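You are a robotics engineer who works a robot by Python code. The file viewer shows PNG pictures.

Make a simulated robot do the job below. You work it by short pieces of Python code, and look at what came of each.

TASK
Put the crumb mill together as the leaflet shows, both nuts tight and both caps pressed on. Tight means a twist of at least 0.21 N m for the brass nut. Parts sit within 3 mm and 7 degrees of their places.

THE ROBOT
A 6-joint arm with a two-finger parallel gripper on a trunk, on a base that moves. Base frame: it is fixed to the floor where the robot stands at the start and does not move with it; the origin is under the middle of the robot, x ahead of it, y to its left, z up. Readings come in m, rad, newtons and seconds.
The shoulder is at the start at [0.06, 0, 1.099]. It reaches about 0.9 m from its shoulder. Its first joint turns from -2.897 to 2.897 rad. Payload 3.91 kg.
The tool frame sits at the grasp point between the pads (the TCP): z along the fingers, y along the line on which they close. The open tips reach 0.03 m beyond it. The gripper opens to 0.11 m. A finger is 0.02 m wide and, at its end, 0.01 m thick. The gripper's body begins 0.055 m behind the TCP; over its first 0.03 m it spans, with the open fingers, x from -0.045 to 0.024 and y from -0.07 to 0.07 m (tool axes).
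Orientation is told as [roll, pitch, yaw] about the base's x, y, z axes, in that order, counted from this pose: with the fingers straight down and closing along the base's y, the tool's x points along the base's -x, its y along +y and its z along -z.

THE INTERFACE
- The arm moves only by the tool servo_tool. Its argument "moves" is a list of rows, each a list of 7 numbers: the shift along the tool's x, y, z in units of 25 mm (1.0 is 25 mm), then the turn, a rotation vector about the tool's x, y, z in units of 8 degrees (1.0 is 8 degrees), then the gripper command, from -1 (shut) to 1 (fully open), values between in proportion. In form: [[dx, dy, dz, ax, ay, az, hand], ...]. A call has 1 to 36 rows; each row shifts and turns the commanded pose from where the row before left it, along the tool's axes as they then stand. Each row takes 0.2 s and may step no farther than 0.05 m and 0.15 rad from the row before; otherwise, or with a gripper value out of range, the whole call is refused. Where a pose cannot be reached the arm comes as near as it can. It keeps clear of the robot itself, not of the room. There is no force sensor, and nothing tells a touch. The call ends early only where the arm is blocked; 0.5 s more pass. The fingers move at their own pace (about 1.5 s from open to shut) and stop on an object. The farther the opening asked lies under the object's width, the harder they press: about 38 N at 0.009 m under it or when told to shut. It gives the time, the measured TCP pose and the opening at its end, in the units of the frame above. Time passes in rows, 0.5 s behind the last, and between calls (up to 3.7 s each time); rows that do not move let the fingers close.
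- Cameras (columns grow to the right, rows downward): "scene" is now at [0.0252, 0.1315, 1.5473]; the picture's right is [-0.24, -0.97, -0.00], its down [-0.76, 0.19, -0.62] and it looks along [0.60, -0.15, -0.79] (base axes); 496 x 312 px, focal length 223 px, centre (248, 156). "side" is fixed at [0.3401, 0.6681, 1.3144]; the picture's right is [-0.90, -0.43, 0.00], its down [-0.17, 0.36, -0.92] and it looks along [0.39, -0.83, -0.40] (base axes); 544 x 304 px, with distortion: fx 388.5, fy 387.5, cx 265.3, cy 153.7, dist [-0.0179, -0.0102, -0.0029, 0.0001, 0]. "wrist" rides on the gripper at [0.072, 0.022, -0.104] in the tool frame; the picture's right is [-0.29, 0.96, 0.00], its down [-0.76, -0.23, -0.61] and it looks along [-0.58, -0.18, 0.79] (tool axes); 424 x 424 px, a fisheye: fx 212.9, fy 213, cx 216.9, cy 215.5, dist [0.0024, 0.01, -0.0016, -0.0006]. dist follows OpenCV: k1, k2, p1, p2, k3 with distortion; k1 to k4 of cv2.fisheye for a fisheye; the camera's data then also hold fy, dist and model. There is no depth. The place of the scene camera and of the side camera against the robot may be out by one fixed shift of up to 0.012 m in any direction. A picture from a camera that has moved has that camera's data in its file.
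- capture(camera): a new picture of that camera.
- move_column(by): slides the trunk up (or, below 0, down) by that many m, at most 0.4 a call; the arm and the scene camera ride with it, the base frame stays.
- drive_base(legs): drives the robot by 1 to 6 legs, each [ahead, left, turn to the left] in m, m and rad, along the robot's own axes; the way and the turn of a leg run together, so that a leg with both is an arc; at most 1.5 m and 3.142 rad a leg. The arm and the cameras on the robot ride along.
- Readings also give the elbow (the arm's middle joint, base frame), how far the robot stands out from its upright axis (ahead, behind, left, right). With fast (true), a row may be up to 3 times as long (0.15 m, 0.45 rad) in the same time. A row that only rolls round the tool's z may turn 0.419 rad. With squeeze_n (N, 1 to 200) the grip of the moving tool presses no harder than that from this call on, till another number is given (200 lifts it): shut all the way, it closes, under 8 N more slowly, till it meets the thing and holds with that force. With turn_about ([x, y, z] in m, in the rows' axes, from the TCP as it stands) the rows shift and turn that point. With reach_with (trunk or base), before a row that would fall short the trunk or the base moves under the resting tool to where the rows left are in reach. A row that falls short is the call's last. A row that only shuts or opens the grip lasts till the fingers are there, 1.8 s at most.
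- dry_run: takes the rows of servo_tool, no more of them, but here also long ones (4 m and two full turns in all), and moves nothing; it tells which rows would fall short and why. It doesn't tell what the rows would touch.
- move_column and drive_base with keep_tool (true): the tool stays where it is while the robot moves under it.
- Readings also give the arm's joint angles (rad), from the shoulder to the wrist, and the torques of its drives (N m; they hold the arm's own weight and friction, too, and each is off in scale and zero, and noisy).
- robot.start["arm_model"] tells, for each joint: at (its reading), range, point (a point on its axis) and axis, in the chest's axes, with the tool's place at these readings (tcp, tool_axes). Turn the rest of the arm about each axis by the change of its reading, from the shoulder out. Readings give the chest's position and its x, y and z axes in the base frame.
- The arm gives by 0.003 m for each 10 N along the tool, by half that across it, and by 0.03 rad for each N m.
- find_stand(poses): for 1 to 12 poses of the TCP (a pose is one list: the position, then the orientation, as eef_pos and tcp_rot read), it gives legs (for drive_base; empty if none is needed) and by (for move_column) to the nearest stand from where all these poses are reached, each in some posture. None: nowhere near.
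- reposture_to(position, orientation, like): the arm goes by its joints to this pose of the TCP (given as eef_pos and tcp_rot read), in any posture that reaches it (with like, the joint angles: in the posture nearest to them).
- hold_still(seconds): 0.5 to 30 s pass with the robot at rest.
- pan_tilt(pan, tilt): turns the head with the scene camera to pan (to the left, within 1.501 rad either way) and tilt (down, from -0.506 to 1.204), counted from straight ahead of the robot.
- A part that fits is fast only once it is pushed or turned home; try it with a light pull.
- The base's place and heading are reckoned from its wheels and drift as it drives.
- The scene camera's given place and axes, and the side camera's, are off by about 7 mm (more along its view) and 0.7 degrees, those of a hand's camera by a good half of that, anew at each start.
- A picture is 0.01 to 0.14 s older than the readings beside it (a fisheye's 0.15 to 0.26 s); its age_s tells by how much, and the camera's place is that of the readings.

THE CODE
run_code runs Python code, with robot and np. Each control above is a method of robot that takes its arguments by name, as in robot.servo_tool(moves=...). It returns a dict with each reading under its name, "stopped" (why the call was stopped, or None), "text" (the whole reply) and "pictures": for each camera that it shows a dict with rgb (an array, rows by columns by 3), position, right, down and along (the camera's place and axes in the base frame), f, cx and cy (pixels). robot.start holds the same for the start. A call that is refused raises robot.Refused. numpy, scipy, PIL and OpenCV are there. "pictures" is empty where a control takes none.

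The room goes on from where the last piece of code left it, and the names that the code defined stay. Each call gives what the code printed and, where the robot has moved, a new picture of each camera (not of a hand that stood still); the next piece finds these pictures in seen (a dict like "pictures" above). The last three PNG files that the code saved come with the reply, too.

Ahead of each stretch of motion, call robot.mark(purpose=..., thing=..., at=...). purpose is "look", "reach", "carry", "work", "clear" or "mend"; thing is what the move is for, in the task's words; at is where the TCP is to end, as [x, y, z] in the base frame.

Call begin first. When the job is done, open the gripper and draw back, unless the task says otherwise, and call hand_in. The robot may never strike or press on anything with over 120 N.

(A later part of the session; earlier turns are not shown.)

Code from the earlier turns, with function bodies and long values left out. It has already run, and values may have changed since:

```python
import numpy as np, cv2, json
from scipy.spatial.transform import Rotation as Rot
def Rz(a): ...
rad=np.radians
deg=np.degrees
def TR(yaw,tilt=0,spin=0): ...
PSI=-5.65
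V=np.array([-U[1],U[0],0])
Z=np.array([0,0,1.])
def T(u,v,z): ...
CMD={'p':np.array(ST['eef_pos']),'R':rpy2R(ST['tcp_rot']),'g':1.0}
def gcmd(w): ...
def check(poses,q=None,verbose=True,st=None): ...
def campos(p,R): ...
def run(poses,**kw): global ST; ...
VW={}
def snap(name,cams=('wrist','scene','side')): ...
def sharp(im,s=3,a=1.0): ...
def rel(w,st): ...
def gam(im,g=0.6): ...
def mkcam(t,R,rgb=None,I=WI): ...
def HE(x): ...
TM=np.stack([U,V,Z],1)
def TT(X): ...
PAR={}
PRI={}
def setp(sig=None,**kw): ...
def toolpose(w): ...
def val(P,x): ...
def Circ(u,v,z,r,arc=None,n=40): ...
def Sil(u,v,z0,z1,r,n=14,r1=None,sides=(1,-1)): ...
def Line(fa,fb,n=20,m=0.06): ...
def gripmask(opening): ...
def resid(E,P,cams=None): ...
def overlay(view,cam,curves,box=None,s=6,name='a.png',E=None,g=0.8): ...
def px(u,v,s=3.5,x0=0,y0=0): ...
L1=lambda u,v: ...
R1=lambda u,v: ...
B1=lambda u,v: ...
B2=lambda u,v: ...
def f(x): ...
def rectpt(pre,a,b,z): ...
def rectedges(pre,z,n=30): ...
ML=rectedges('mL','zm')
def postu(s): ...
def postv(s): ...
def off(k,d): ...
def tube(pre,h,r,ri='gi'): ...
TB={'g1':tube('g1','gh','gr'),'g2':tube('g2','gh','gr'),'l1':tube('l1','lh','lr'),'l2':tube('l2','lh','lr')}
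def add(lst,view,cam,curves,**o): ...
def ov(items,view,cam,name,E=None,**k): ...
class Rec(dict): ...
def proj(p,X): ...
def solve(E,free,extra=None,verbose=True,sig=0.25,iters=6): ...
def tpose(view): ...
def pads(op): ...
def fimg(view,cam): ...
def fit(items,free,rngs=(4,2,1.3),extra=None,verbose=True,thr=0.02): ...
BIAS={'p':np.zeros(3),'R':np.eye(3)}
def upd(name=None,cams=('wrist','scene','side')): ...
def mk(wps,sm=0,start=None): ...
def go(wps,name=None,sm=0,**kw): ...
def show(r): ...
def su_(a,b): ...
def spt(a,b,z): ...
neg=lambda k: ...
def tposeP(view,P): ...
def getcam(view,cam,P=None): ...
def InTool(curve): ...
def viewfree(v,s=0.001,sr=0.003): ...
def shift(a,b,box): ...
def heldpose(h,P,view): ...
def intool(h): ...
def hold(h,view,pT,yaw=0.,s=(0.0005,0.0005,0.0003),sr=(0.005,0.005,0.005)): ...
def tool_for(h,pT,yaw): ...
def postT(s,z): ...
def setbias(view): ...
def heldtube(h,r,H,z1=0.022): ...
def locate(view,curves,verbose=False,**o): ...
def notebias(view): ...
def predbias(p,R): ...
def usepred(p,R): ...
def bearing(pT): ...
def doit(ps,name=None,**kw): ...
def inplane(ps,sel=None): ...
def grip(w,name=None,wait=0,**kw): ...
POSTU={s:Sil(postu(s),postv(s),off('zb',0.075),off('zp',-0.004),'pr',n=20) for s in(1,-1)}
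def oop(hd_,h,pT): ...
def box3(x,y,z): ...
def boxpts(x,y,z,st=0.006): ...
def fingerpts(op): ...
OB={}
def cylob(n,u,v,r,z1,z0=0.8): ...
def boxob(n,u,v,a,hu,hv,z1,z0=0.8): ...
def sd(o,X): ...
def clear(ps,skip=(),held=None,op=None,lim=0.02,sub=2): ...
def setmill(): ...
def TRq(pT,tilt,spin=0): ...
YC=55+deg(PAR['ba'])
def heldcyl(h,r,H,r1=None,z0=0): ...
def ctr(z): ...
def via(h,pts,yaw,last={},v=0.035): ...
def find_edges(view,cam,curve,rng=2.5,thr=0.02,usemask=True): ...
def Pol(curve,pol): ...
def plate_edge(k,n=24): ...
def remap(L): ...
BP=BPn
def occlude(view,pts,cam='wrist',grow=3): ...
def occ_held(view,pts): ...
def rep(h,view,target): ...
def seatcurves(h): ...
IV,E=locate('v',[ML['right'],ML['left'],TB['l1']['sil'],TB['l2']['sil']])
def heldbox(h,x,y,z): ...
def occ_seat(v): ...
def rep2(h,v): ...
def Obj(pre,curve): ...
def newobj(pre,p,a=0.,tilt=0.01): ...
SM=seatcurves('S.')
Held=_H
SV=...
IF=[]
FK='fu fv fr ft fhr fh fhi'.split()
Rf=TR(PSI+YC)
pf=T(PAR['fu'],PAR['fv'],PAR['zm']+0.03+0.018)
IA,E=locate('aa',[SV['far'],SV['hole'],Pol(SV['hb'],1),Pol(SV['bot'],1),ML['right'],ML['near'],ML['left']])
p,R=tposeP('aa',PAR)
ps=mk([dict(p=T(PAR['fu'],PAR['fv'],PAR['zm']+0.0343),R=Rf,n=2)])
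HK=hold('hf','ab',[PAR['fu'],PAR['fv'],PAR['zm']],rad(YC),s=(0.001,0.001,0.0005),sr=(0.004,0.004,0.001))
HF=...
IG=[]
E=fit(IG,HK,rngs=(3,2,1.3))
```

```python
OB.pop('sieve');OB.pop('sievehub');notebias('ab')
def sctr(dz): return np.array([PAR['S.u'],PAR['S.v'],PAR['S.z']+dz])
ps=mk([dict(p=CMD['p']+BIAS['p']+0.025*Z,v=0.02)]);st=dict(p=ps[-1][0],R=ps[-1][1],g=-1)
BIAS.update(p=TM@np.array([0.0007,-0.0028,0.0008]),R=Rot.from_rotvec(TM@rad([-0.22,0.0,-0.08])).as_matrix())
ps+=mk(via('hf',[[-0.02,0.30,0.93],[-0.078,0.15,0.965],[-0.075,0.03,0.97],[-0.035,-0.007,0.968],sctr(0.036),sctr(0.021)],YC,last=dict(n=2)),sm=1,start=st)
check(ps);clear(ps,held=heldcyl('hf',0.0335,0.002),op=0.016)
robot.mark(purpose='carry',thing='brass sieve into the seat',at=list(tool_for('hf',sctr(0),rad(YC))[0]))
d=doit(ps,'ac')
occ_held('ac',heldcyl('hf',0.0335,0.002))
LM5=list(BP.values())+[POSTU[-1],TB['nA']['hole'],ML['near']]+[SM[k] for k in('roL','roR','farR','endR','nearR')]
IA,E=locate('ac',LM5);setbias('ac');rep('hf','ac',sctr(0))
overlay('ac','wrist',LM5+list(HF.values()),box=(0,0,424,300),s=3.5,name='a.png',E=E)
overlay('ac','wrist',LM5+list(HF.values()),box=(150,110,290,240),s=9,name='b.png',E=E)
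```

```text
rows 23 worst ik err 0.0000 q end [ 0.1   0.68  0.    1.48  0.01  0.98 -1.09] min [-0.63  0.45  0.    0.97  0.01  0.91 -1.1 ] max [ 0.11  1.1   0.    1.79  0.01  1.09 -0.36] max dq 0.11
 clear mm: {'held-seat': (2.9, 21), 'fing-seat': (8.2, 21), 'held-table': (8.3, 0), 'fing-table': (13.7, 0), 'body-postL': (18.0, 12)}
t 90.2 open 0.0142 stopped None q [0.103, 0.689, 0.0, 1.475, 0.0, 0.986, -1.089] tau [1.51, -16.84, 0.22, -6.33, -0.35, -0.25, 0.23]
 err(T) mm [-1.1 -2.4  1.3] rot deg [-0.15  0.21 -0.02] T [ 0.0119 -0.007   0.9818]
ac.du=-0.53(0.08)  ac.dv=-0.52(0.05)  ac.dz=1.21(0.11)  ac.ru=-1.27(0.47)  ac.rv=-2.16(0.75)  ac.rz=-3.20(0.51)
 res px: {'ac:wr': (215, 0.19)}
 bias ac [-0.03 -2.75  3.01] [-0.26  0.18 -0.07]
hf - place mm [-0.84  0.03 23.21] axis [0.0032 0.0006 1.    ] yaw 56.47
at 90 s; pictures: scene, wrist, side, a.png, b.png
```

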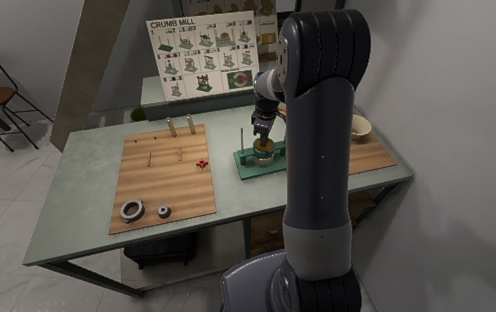

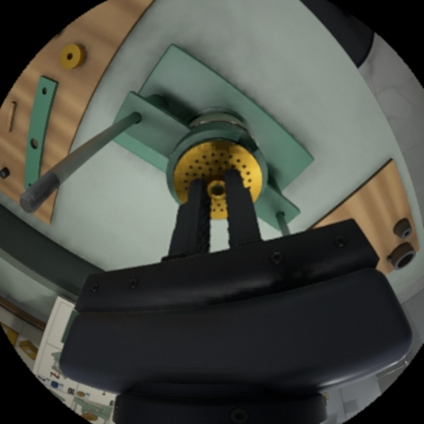

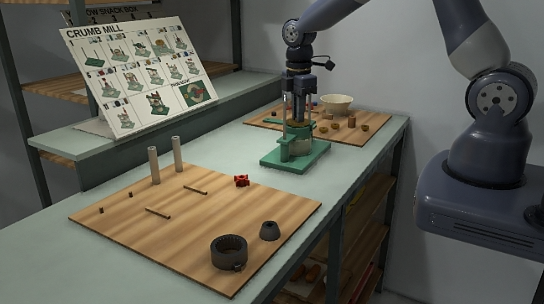

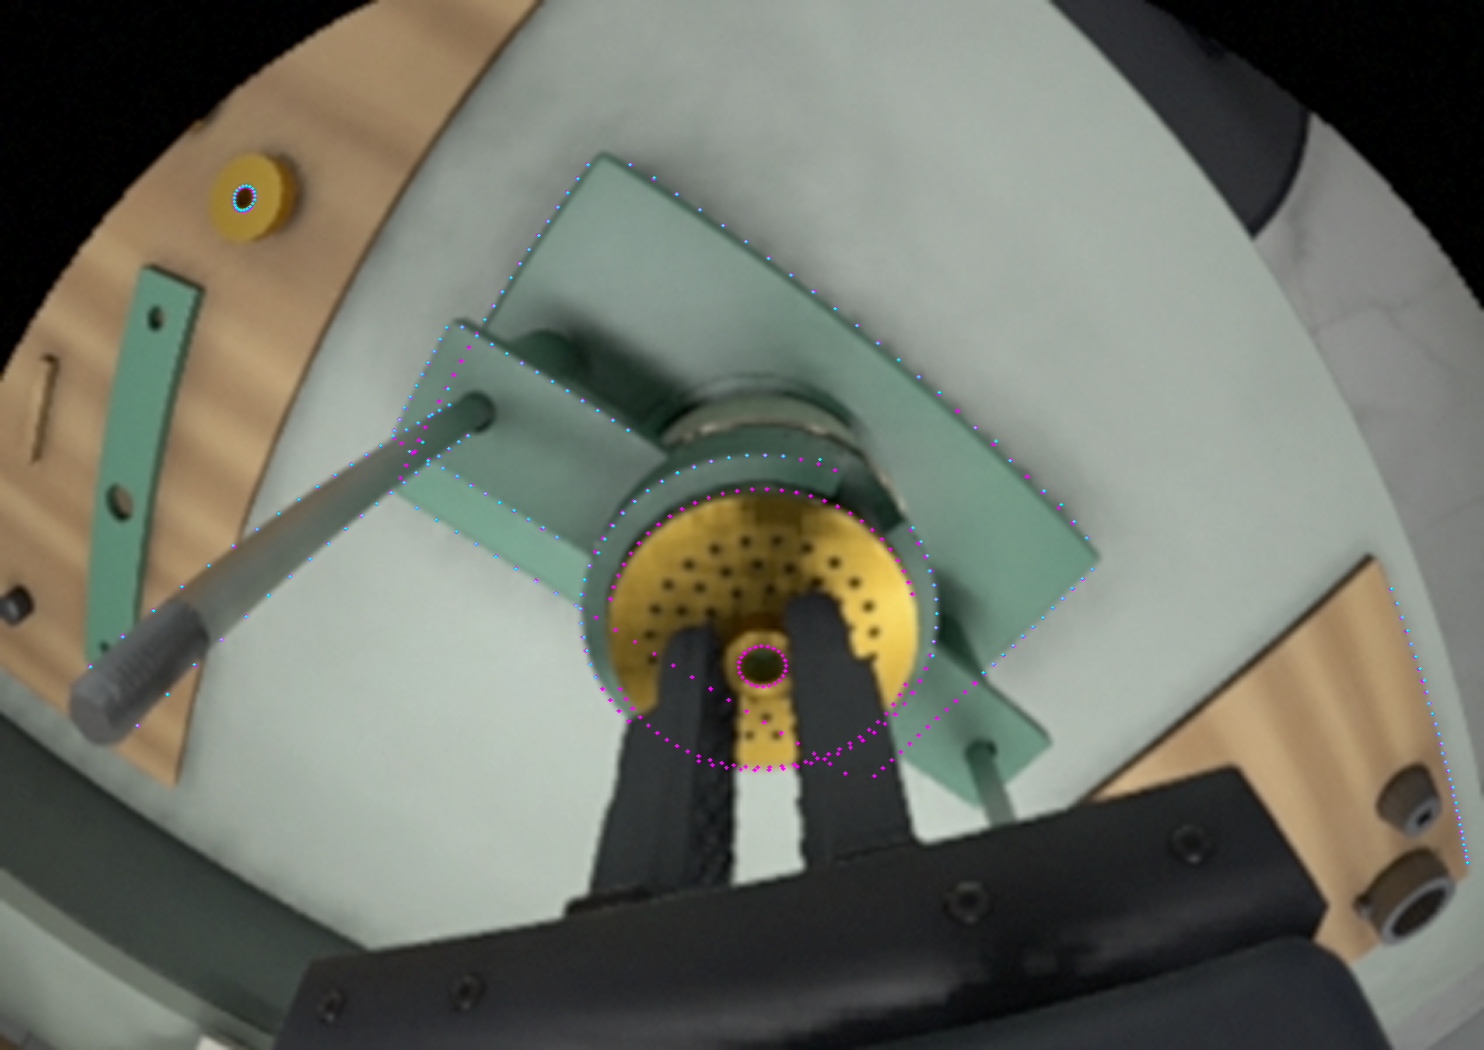

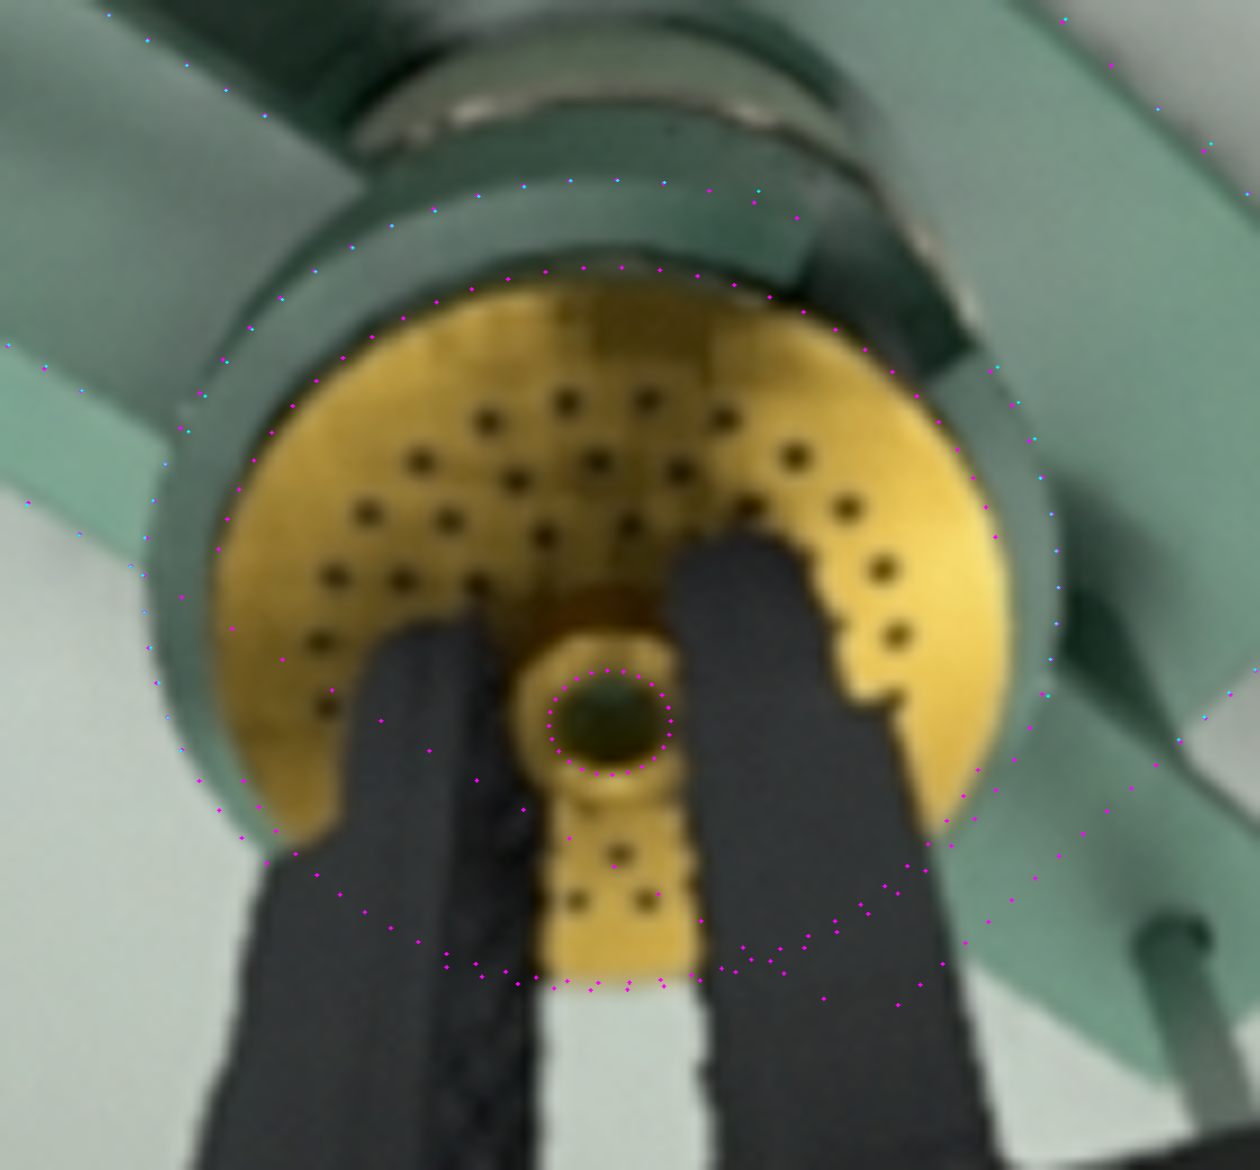

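```python
notebias('ac')
o_=np.array([-0.0002,0,0])
pA,RA=tool_for('hf',sctr(0.0205)+o_,rad(YC));pB,RB=tool_for('hf',sctr(0.015)+o_,rad(YC))
d=doit(mk([dict(p=pA,R=RA,n=1),dict(p=pB,R=RB,n=3,wait=2)]),'ad')
occ_held('ad',heldcyl('hf',0.0335,0.002));IA,E=locate('ad',LM5);setbias('ad');rep('hf','ad',sctr(0))
print('in-hand shift',shift(VW['ac']['wrist']['rgb'],d['wrist']['rgb'],(190,150,245,170)))
overlay('ad','wrist',LM5+list(HF.values()),box=(150,110,290,240),s=9,name='b.png',E=E)
```

```text
t 92.0 open 0.0142 stopped None q [0.101, 0.707, 0.0, 1.477, 0.0, 0.965, -1.087] tau [1.79, -16.52, 0.33, -5.49, -0.35, -0.21, 0.23]
 err(T) mm [ 0.5 -1.9 -0.9] rot deg [-0.2   0.35 -0.01] T [ 0.014  -0.0066  0.9714]
ad.du=-0.13(0.07)  ad.dv=-0.34(0.05)  ad.dz=0.31(0.10)  ad.ru=-1.47(0.45)  ad.rv=-2.77(0.72)  ad.rz=-1.21(0.49)
 res px: {'ad:wr': (214, 0.17)}
 bias ad [ 0.81 -2.65  1.88] [-0.29  0.3  -0.08]
hf - place mm [ 0.57  0.09 13.86] axis [0.002  0.0006 1.    ] yaw 56.46
in-hand shift [-0.0033 -0.0263]
at 92 s; pictures: scene, wrist, side, b.png
```

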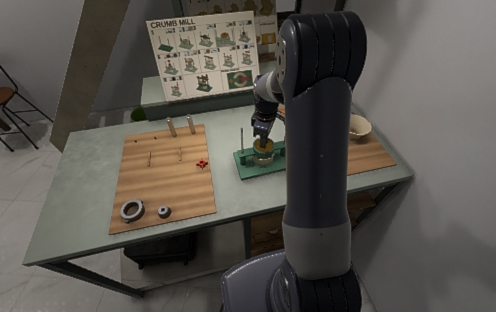

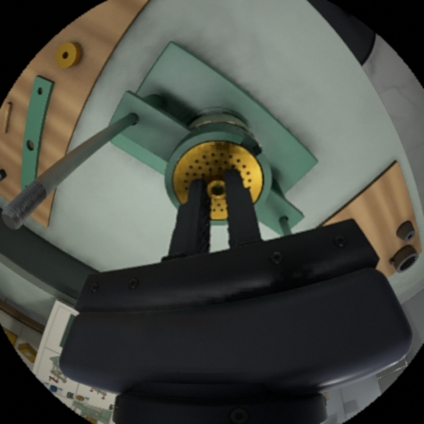

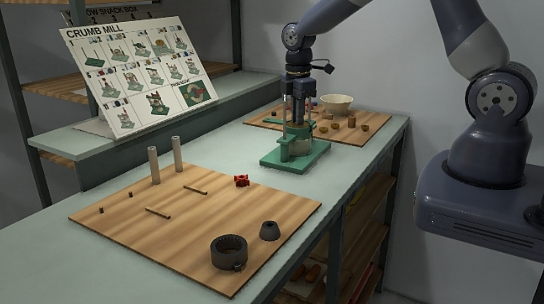

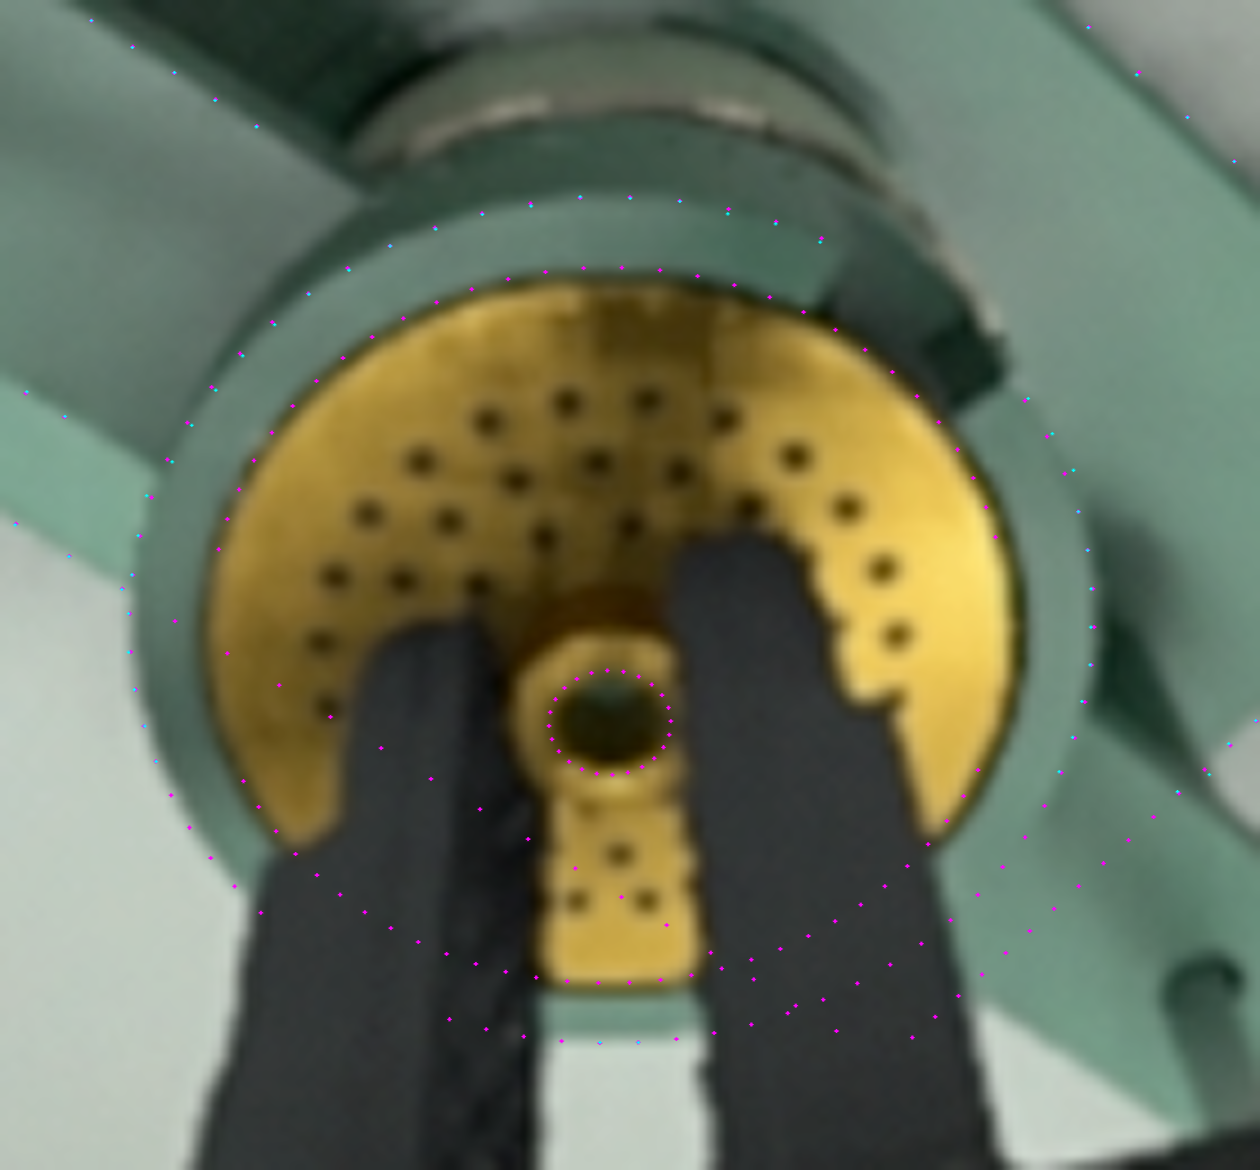

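```python
notebias('ad')
pB,RB=tool_for('hf',sctr(0.0002)+[0.0002,0,0],rad(YC))
d=doit(mk([dict(p=pB,R=RB,n=3,wait=2)]),'ae')
occ_held('ae',heldcyl('hf',0.033,0.002));IA,E=locate('ae',LM5);setbias('ae');rep('hf','ae',sctr(0))
print('in-hand shift',shift(VW['ac']['wrist']['rgb'],d['wrist']['rgb'],(190,150,245,170)))
overlay('ae','wrist',LM5+list(HF.values()),box=(150,110,290,250),s=9,name='b.png',E=E)
# ring burr model from earlier views
setp(ru=-0.089,rv=0.466,rh=0.032,rr=0.0335,rri=0.024,ra=rad(-30),rlw=0.005,rlr=0.041,rlh=0.012)
def lpt(x,y,z,s=1): return lambda P:np.array([P['ru'],P['rv'],P['zm']])+Rz(P['ra'])@[s*val(P,x),s*val(P,y),val(P,z)]
RB_=dict(top=Circ('ru','rv',off('zm','rh'),'rr',n=60),bot=Circ('ru','rv','zm','rr','near'),sil=Sil('ru','rv',off('zm',0.003),off('zm',0.028),'rr'))
LUG={s:[Line(lpt(0.034,'rlw','rlh',s),lpt('rlr','rlw','rlh',s),6,0.15),Line(lpt(0.034,neg('rlw'),'rlh',s),lpt('rlr',neg('rlw'),'rlh',s),6,0.15),Line(lpt('rlr','rlw','rlh',s),lpt('rlr',neg('rlw'),'rlh',s),6,0.15)] for s in(1,-1)}
overlay('aa','wrist',list(RB_.values())+LUG[1]+LUG[-1],name='a.png',g=0.6)
overlay('s0','side',list(RB_.values())+LUG[1]+LUG[-1],name='c.png',g=0.6)
```

```text
t 93.1 open 0.0142 stopped None q [0.099, 0.723, 0.0, 1.497, -0.002, 0.922, -1.086] tau [2.04, -16.8, 0.34, -5.22, -0.33, 0.02, 0.23]
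 err(T) mm [-0.5 -0.4  0.6] rot deg [-0.35  0.05  0.1 ] T [ 0.0126 -0.0052  0.9592]
ae.du=1.79(0.07)  ae.dv=-0.98(0.04)  ae.dz=0.80(0.09)  ae.ru=-0.19(0.43)  ae.rv=-0.49(0.75)  ae.rz=-1.75(0.52)
 res px: {'ae:wr': (189, 0.26)}
 bias ae [-0.1  -1.96  2.08] [-0.43  0.15 -0.08]
hf - place mm [-0.62  0.59  0.4 ] axis [-0.0027  0.0025  1.    ] yaw 56.46
in-hand shift [0.0336 0.1594]
at 93 s; pictures: scene, wrist, side, b.png, a.png, c.png
```

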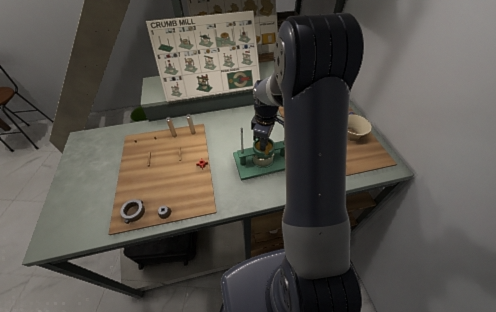

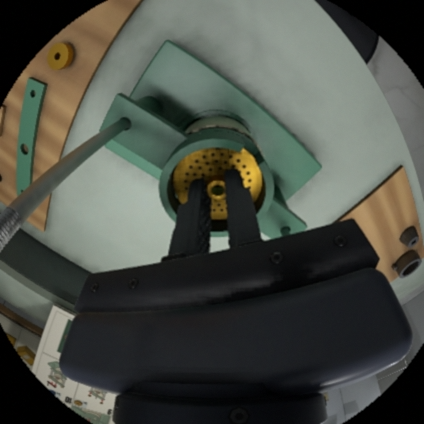

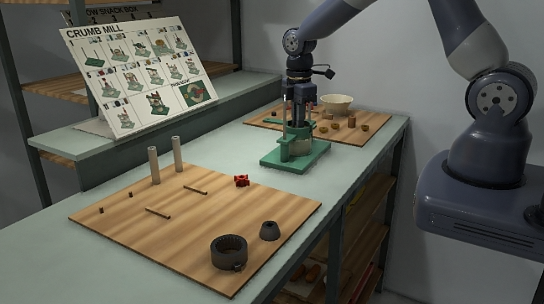

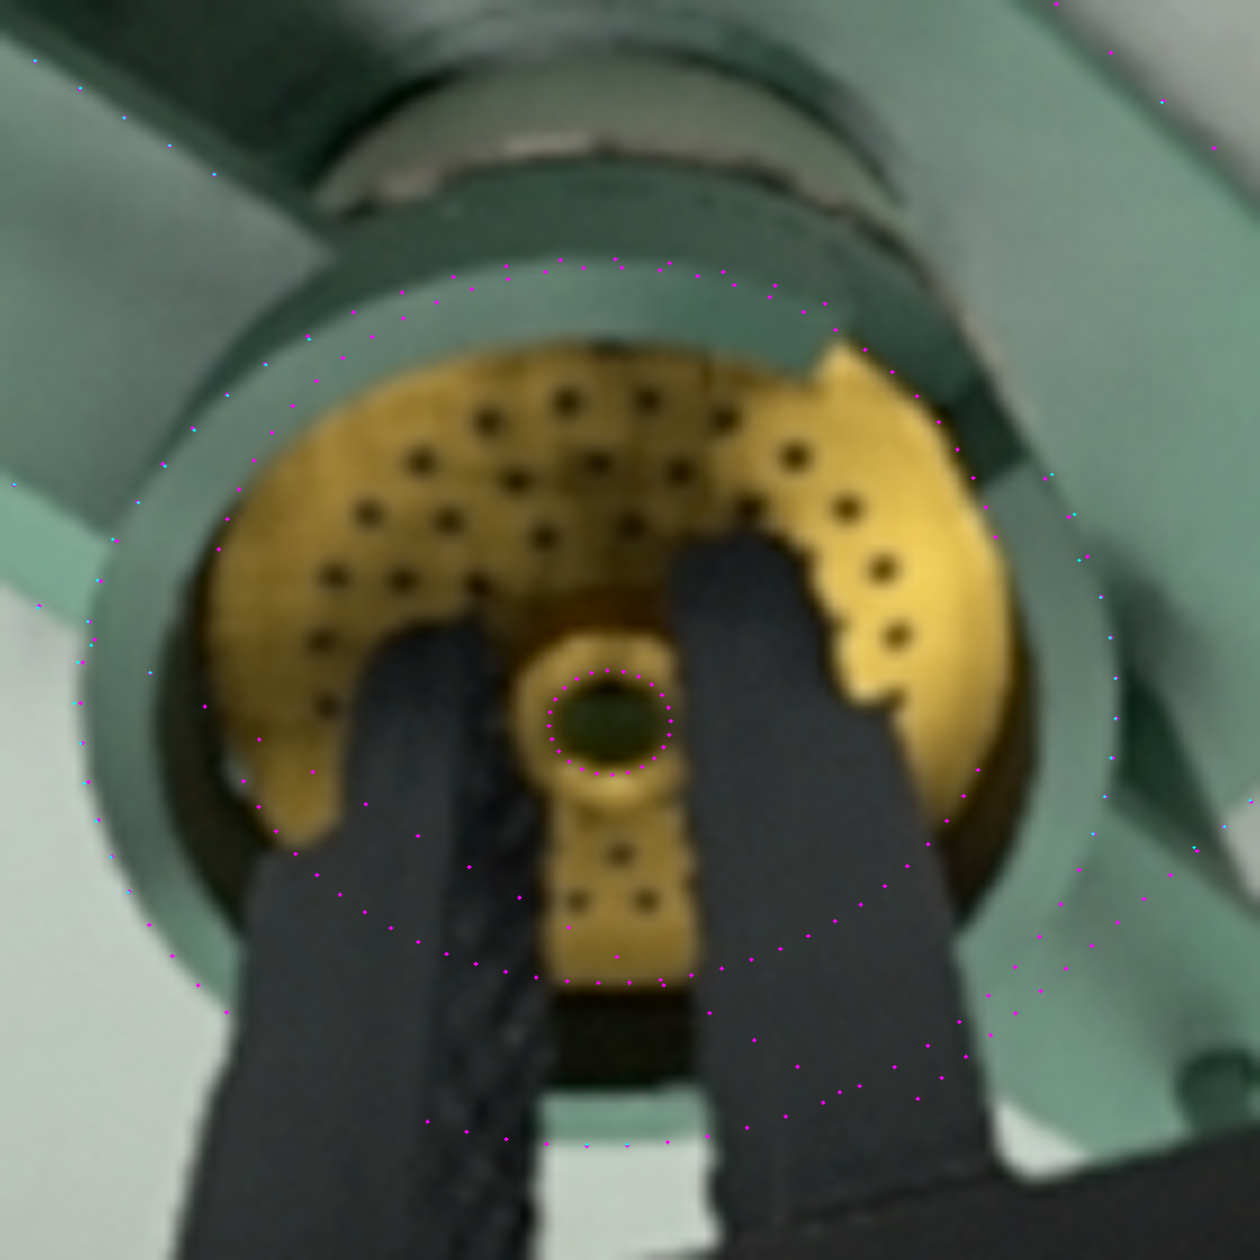

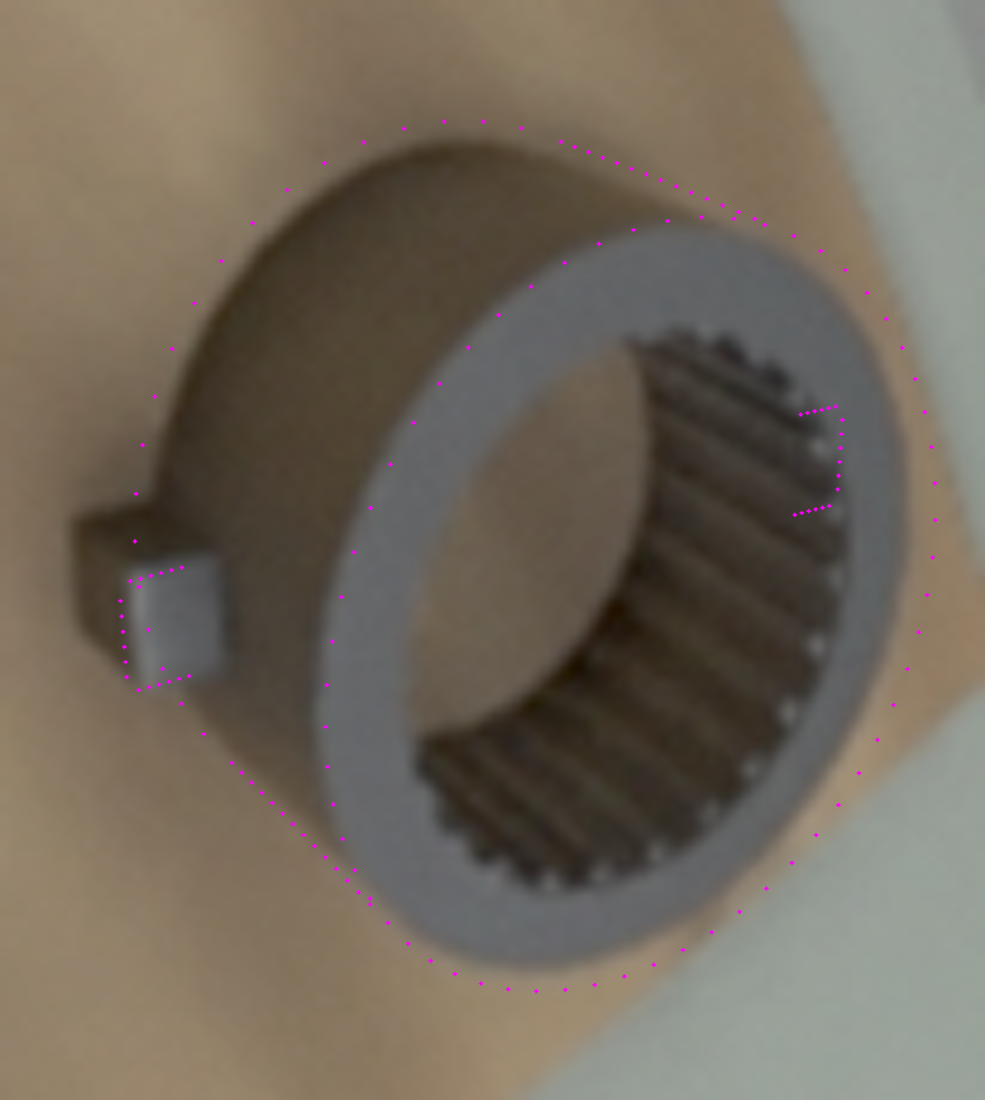

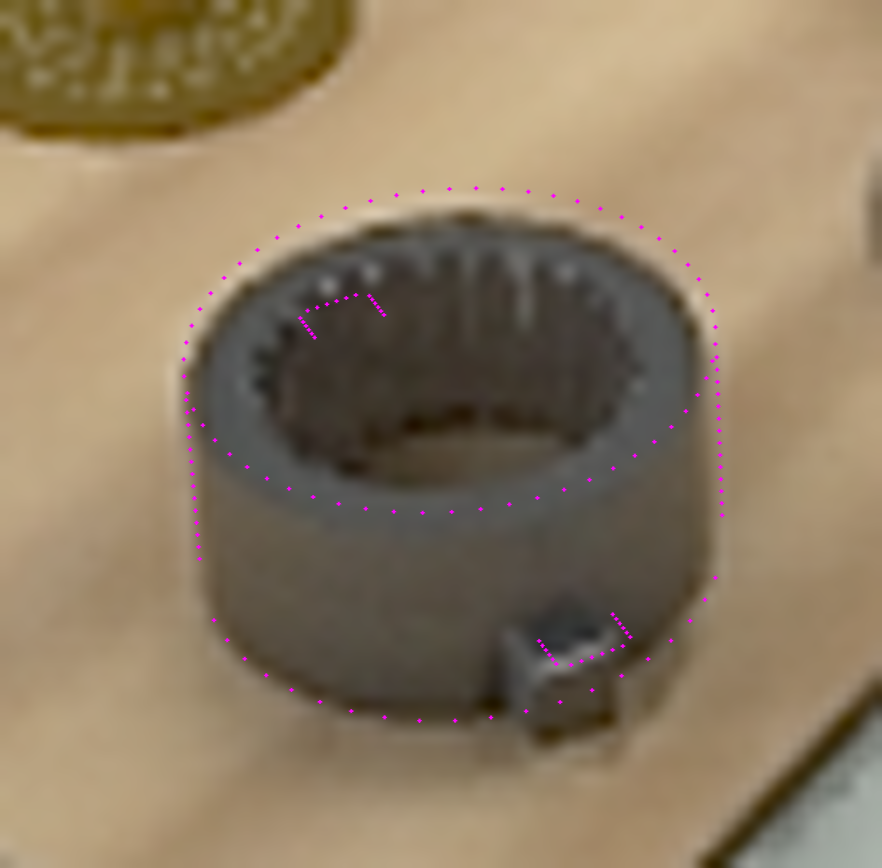

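```python
notebias('ae')
setp(ru=-0.0885,rv=0.467,rh=0.030,rr=0.032,ra=rad(-33),rlw=0.0045,rlr=0.0405,rlh=0.012)
IRB=[]
for v in('aa','ab'): add(IRB,v,'wrist',[RB_['top'],Pol(RB_['bot'],1)]+LUG[1])
add(IRB,'s0','side',[RB_['sil']])
RK='ru rv rh rr ra rlw rlr rlh'.split();PRI['rlh']=(0.012,0.001)
E=fit(IRB,RK,rngs=(3,2,1.3))
cylob('ring',PAR['ru'],PAR['rv'],0.032,PAR['zm']+PAR['rh'])
YR=deg(PAR['ra'])+55;Rr=TR(PSI+YR);pr_=T(PAR['ru'],PAR['rv'],PAR['zm']+PAR['rh']+0.03+0.012)
p0=CMD['p']+TM@np.array([0.0003,-0.0003,0])
ps0=[(p0,CMD['R'],-1),(p0,CMD['R'],gcmd(0.026))]
BIAS.update(p=TM@np.array([-0.0008,-0.0016,-0.0003]),R=Rot.from_rotvec(TM@rad([-0.28,0.05,0])).as_matrix())
ps=mk([dict(p=p0+BIAS['p']+0.035*Z,v=0.02,ease=False),dict(p=T(-0.02,-0.005,1.005),ease=False),dict(p=T(-0.08,0.02,1.01),w=0.05,ease=False),dict(p=T(-0.085,0.15,1.0),w=0.09,ease=False),dict(p=pr_+0.03*Z-0.04*V,R=Rr,ease=False),dict(p=pr_,v=0.02,wait=2)],sm=1,start=dict(p=p0,R=CMD['R'],g=gcmd(0.026)))
check(ps);clear(ps,lim=0.025)
robot.mark(purpose='clear',thing='brass sieve in the seat',at=list(ps[2][0]))
run(ps0);d=snap('af')
robot.mark(purpose='reach',thing='ring burr',at=list(pr_-0.023*Z))
d=doit(ps,'ag')
IA,E=locate('ag',[RB_['top'],Pol(RB_['bot'],1),ML['right'],ML['near'],ML['left']]+LUG[1])
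add(IA,'ag','wrist',LUG[-1])
E=fit(IRB+IA,RK+viewfree('ag',0.001,0.002),rngs=(2,1.3));setbias('ag');notebias('ag')
ov(IA,'ag','wrist','a.png',E,box=(0,0,424,300),s=3.5);ov(IA,'ag','wrist','b.png',E,box=(150,110,290,240),s=9,g=0.6)
```

```text
ru=-88.84(0.09)  rv=466.98(0.13)  rh=29.41(0.15)  rr=32.83(0.08)  ra=-553.13(10.15)  rlw=5.33(0.06)  rlr=40.47(0.36)  rlh=12.41(0.64)
 res px: {'aa:wr': (96, 0.21), 'ab:wr': (84, 0.18), 's0:si': (28, 0.25)}
rows 23 worst ik err 0.0000 q end [-0.86  0.99  0.    1.12  0.    1.03  0.45] min [-0.86  0.43  0.    1.12  0.    0.9  -1.09] max [0.1  0.99 0.   1.79 0.01 1.03 0.45] max dq 0.15
 clear mm: {'fing-seat': (-6.1, 0), 'fing-seatarm': (11.9, 0), 'fing-ring': (17.5, 21), 'body-postL': (19.4, 0)}
t 93.8 open 0.0261 stopped None q [0.105, 0.724, 0.0, 1.492, 0.005, 0.925, -1.093] tau [1.77, -16.89, 0.21, -5.59, -0.42, -0.12, 0.26]
 err(T) mm [ 0.1 -2.7  0.9] rot deg [-0.19  0.14  0.04] T [ 0.0135 -0.0077  0.9595]
t 99.1 open 0.09 stopped None q [-0.864, 0.984, 0.0, 1.133, 0.0, 1.021, 0.454] tau [2.27, -21.08, 0.23, -5.81, -0.29, -0.25, 0.18]
 err(T) mm [-0.6 -0.8 -2. ] rot deg [-0.24 -0.03  0.05] T [-0.0887  0.4677  0.9181]
ag.du=0.52(0.12)  ag.dv=1.58(0.11)  ag.dz=0.73(0.19)  ag.ru=-0.37(0.96)  ag.rv=1.05(1.35)  ag.rz=-4.70(0.82)
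 res px: {'ag:wr': (144, 0.21)}
ru=-88.79(0.06)  rv=467.06(0.10)  rh=29.28(0.13)  rr=32.93(0.06)  ra=-561.83(1.96)  rlw=5.21(0.05)  rlr=40.45(0.09)  rlh=12.61(0.19)  ag.du=0.24(0.13)  ag.dv=1.69(0.15)  ag.dz=0.78(0.22)  ag.ru=-0.67(1.07)  ag.rv=0.41(1.39)  ag.rz=-3.26(0.85)
 res px: {'aa:wr': (97, 0.21), 'ab:wr': (84, 0.23), 's0:si': (28, 0.24), 'ag:wr': (158, 0.27)}
 bias ag [-1.51 -0.33 -0.69] [-0.29  0.06 -0.11]
at 99 s; pictures: scene, wrist, side, a.png, b.png
```

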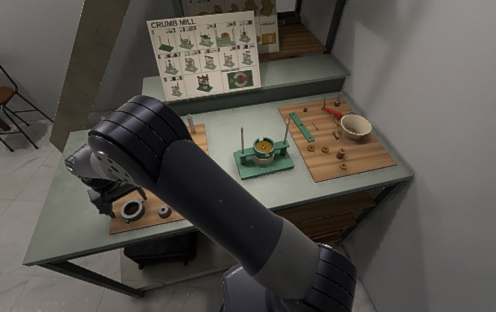

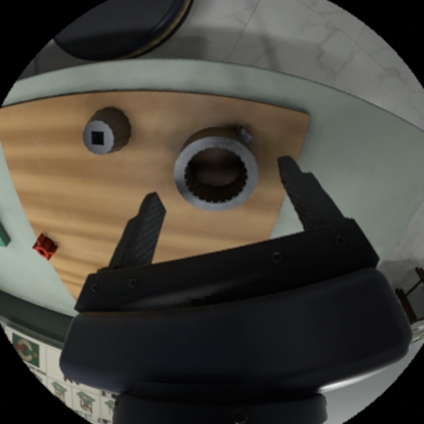

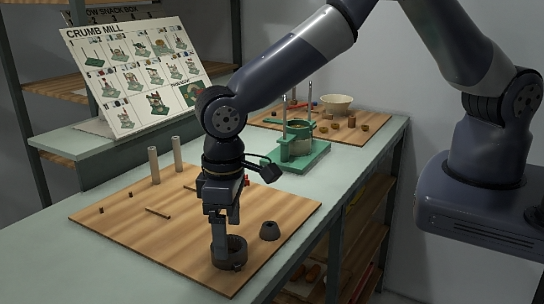

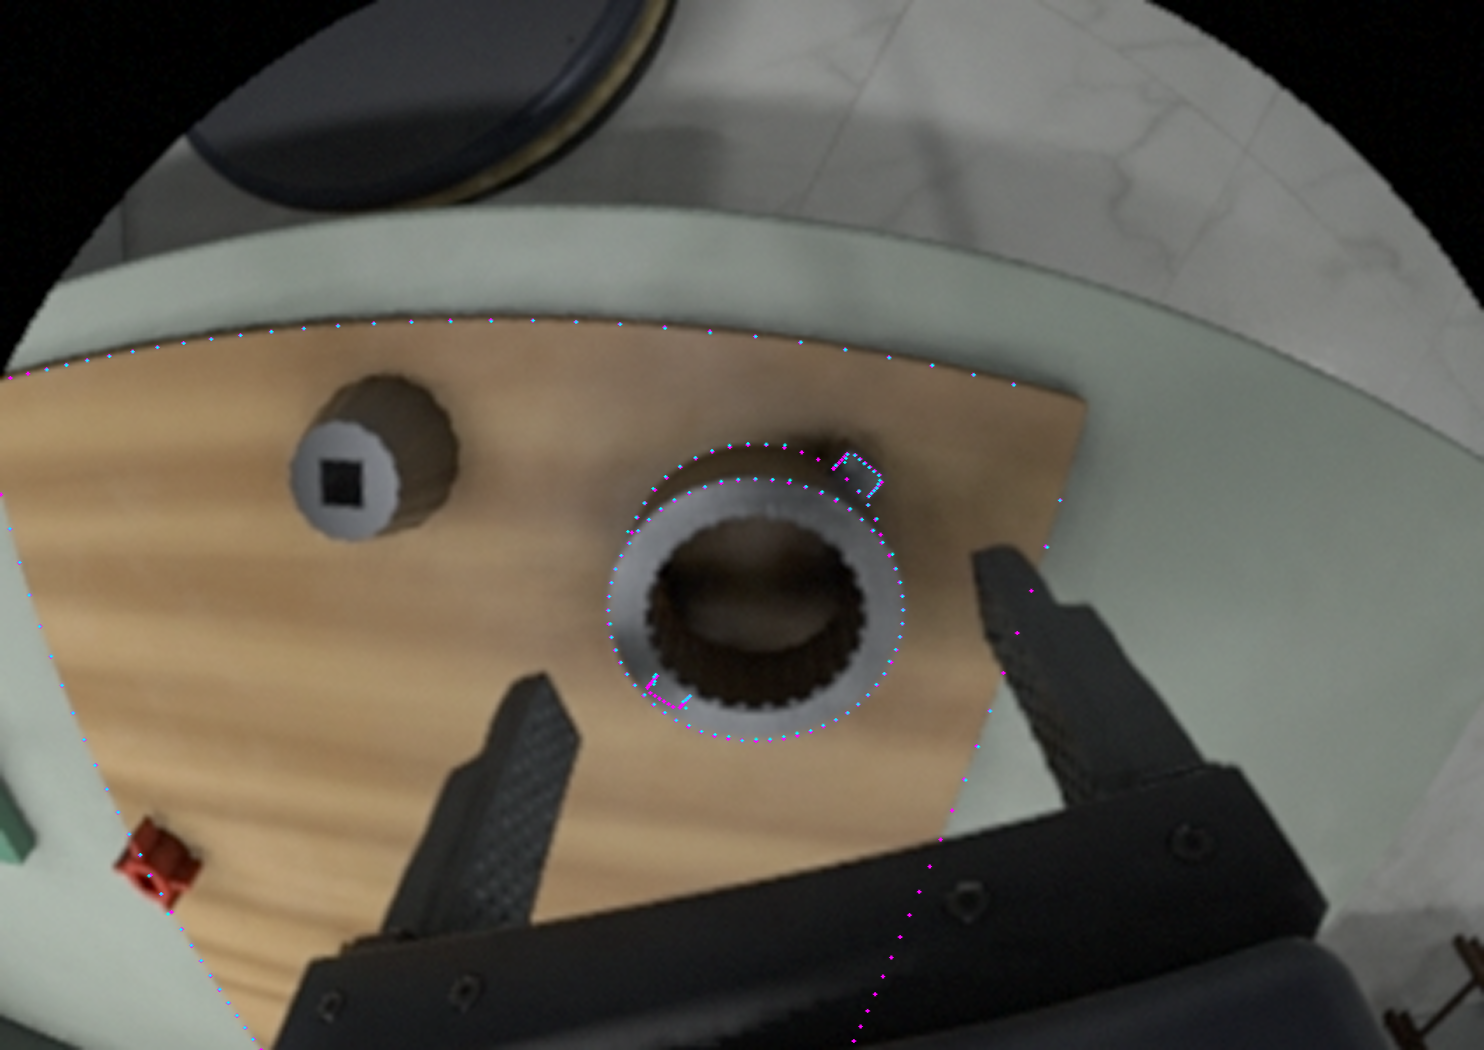

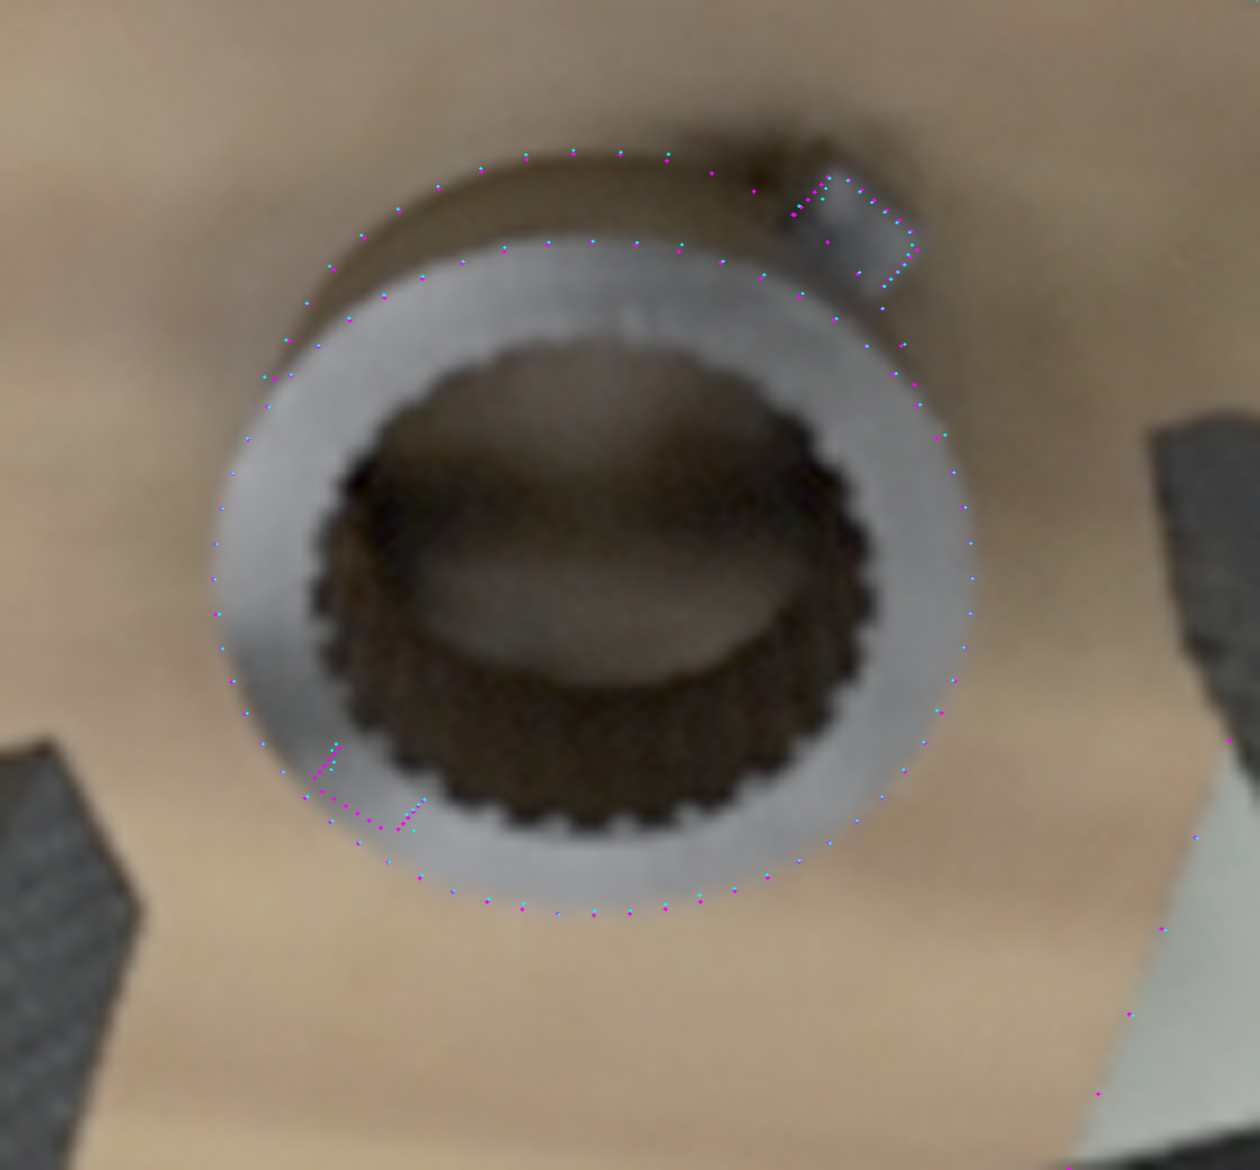

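```python
YR=deg(PAR['ra'])+55;Rr=TR(PSI+YR)
ps=mk([dict(p=T(PAR['ru'],PAR['rv'],PAR['zm']+PAR['rh']+0.03-0.011),R=Rr,n=3)])
run(ps);d=grip(0,'ah',wait=1)
IB,E=locate('ah',[ML['right'],ML['near'],ML['left']]);setbias('ah')
HK=hold('hr','ah',[PAR['ru'],PAR['rv'],PAR['zm']],PAR['ra'],s=(0.001,0.001,0.0005),sr=(0.004,0.004,0.02))
def lq(x,y,z,s): return lambda P:np.array([s*val(P,x),s*val(P,y),val(P,z)])
HR=dict(top=Held('hr',Circ(0,0,'rh','rr',n=60)),bot=Held('hr',Pol(Circ(0,0,0,'rr','near'),1)))
HL=[Held('hr',c) for c in(Line(lq(0.034,'rlw','rlh',-1),lq('rlr','rlw','rlh',-1),6,0.15),Line(lq(0.034,neg('rlw'),'rlh',-1),lq('rlr',neg('rlw'),'rlh',-1),6,0.15),Line(lq('rlr','rlw','rlh',-1),lq('rlr',neg('rlw'),'rlh',-1),6,0.15))]
IG=[];add(IG,'ah','wrist',list(HR.values())+HL)
E=fit(IG,HK,rngs=(3,2,1.3));print(intool('hr')[0])
ov(IG,'ah','wrist','a.png',E,g=0.6)
overlay('z','wrist',[Obj('S.',Line((x*0.034,y*0.007,0.018),(x*0.04,y*0.007,0.018),6)) for x in(1,-1) for y in(1,-1)],box=(150,130,290,260),s=9,name='b.png',g=0.6)
```

```text
t 100.2 open 0.09 stopped None q [-0.86, 1.026, 0.0, 1.134, 0.0, 0.981, 0.459] tau [2.45, -21.54, 0.07, -5.71, -0.35, -0.21, 0.19]
 err(T) mm [-0.9 -1.5 -0.4] rot deg [-0.41  0.11 -0.08] T [-0.0882  0.4659  0.897 ]
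t 101.3 open 0.0654 stopped None q [-0.859, 1.025, 0.0, 1.136, 0.0, 0.979, 0.459] tau [2.07, -21.29, 0.02, -6.32, -0.44, -0.26, 0.23]
 err(T) mm [-0.8 -1.7 -0.1] rot deg [-0.3   0.14 -0.08] T [-0.0881  0.4657  0.8973]
ah.du=-0.42(0.12)  ah.dv=0.63(0.39)  ah.dz=-0.06(0.39)  ah.ru=0.71(1.77)  ah.rv=0.17(1.55)  ah.rz=-2.29(0.93)
 res px: {'ah:wr': (49, 0.18)}
 bias ah [-0.73 -2.1  -0.77] [-0.28  0.11 -0.22]
held hr origin in tool [0.     0.0019 0.0482]
hr.x=1.52(0.11)  hr.y=-1.27(0.10)  hr.z=-0.05(0.22)  hr.rx=-1.57(3.13)  hr.ry=1.71(3.26)  hr.rz=-18.45(3.18)
 res px: {'ah:wr': (72, 0.23)}
[ 0.0002 -0.0001  0.0483]
at 101 s; pictures: scene, wrist, side, a.png, b.png
```

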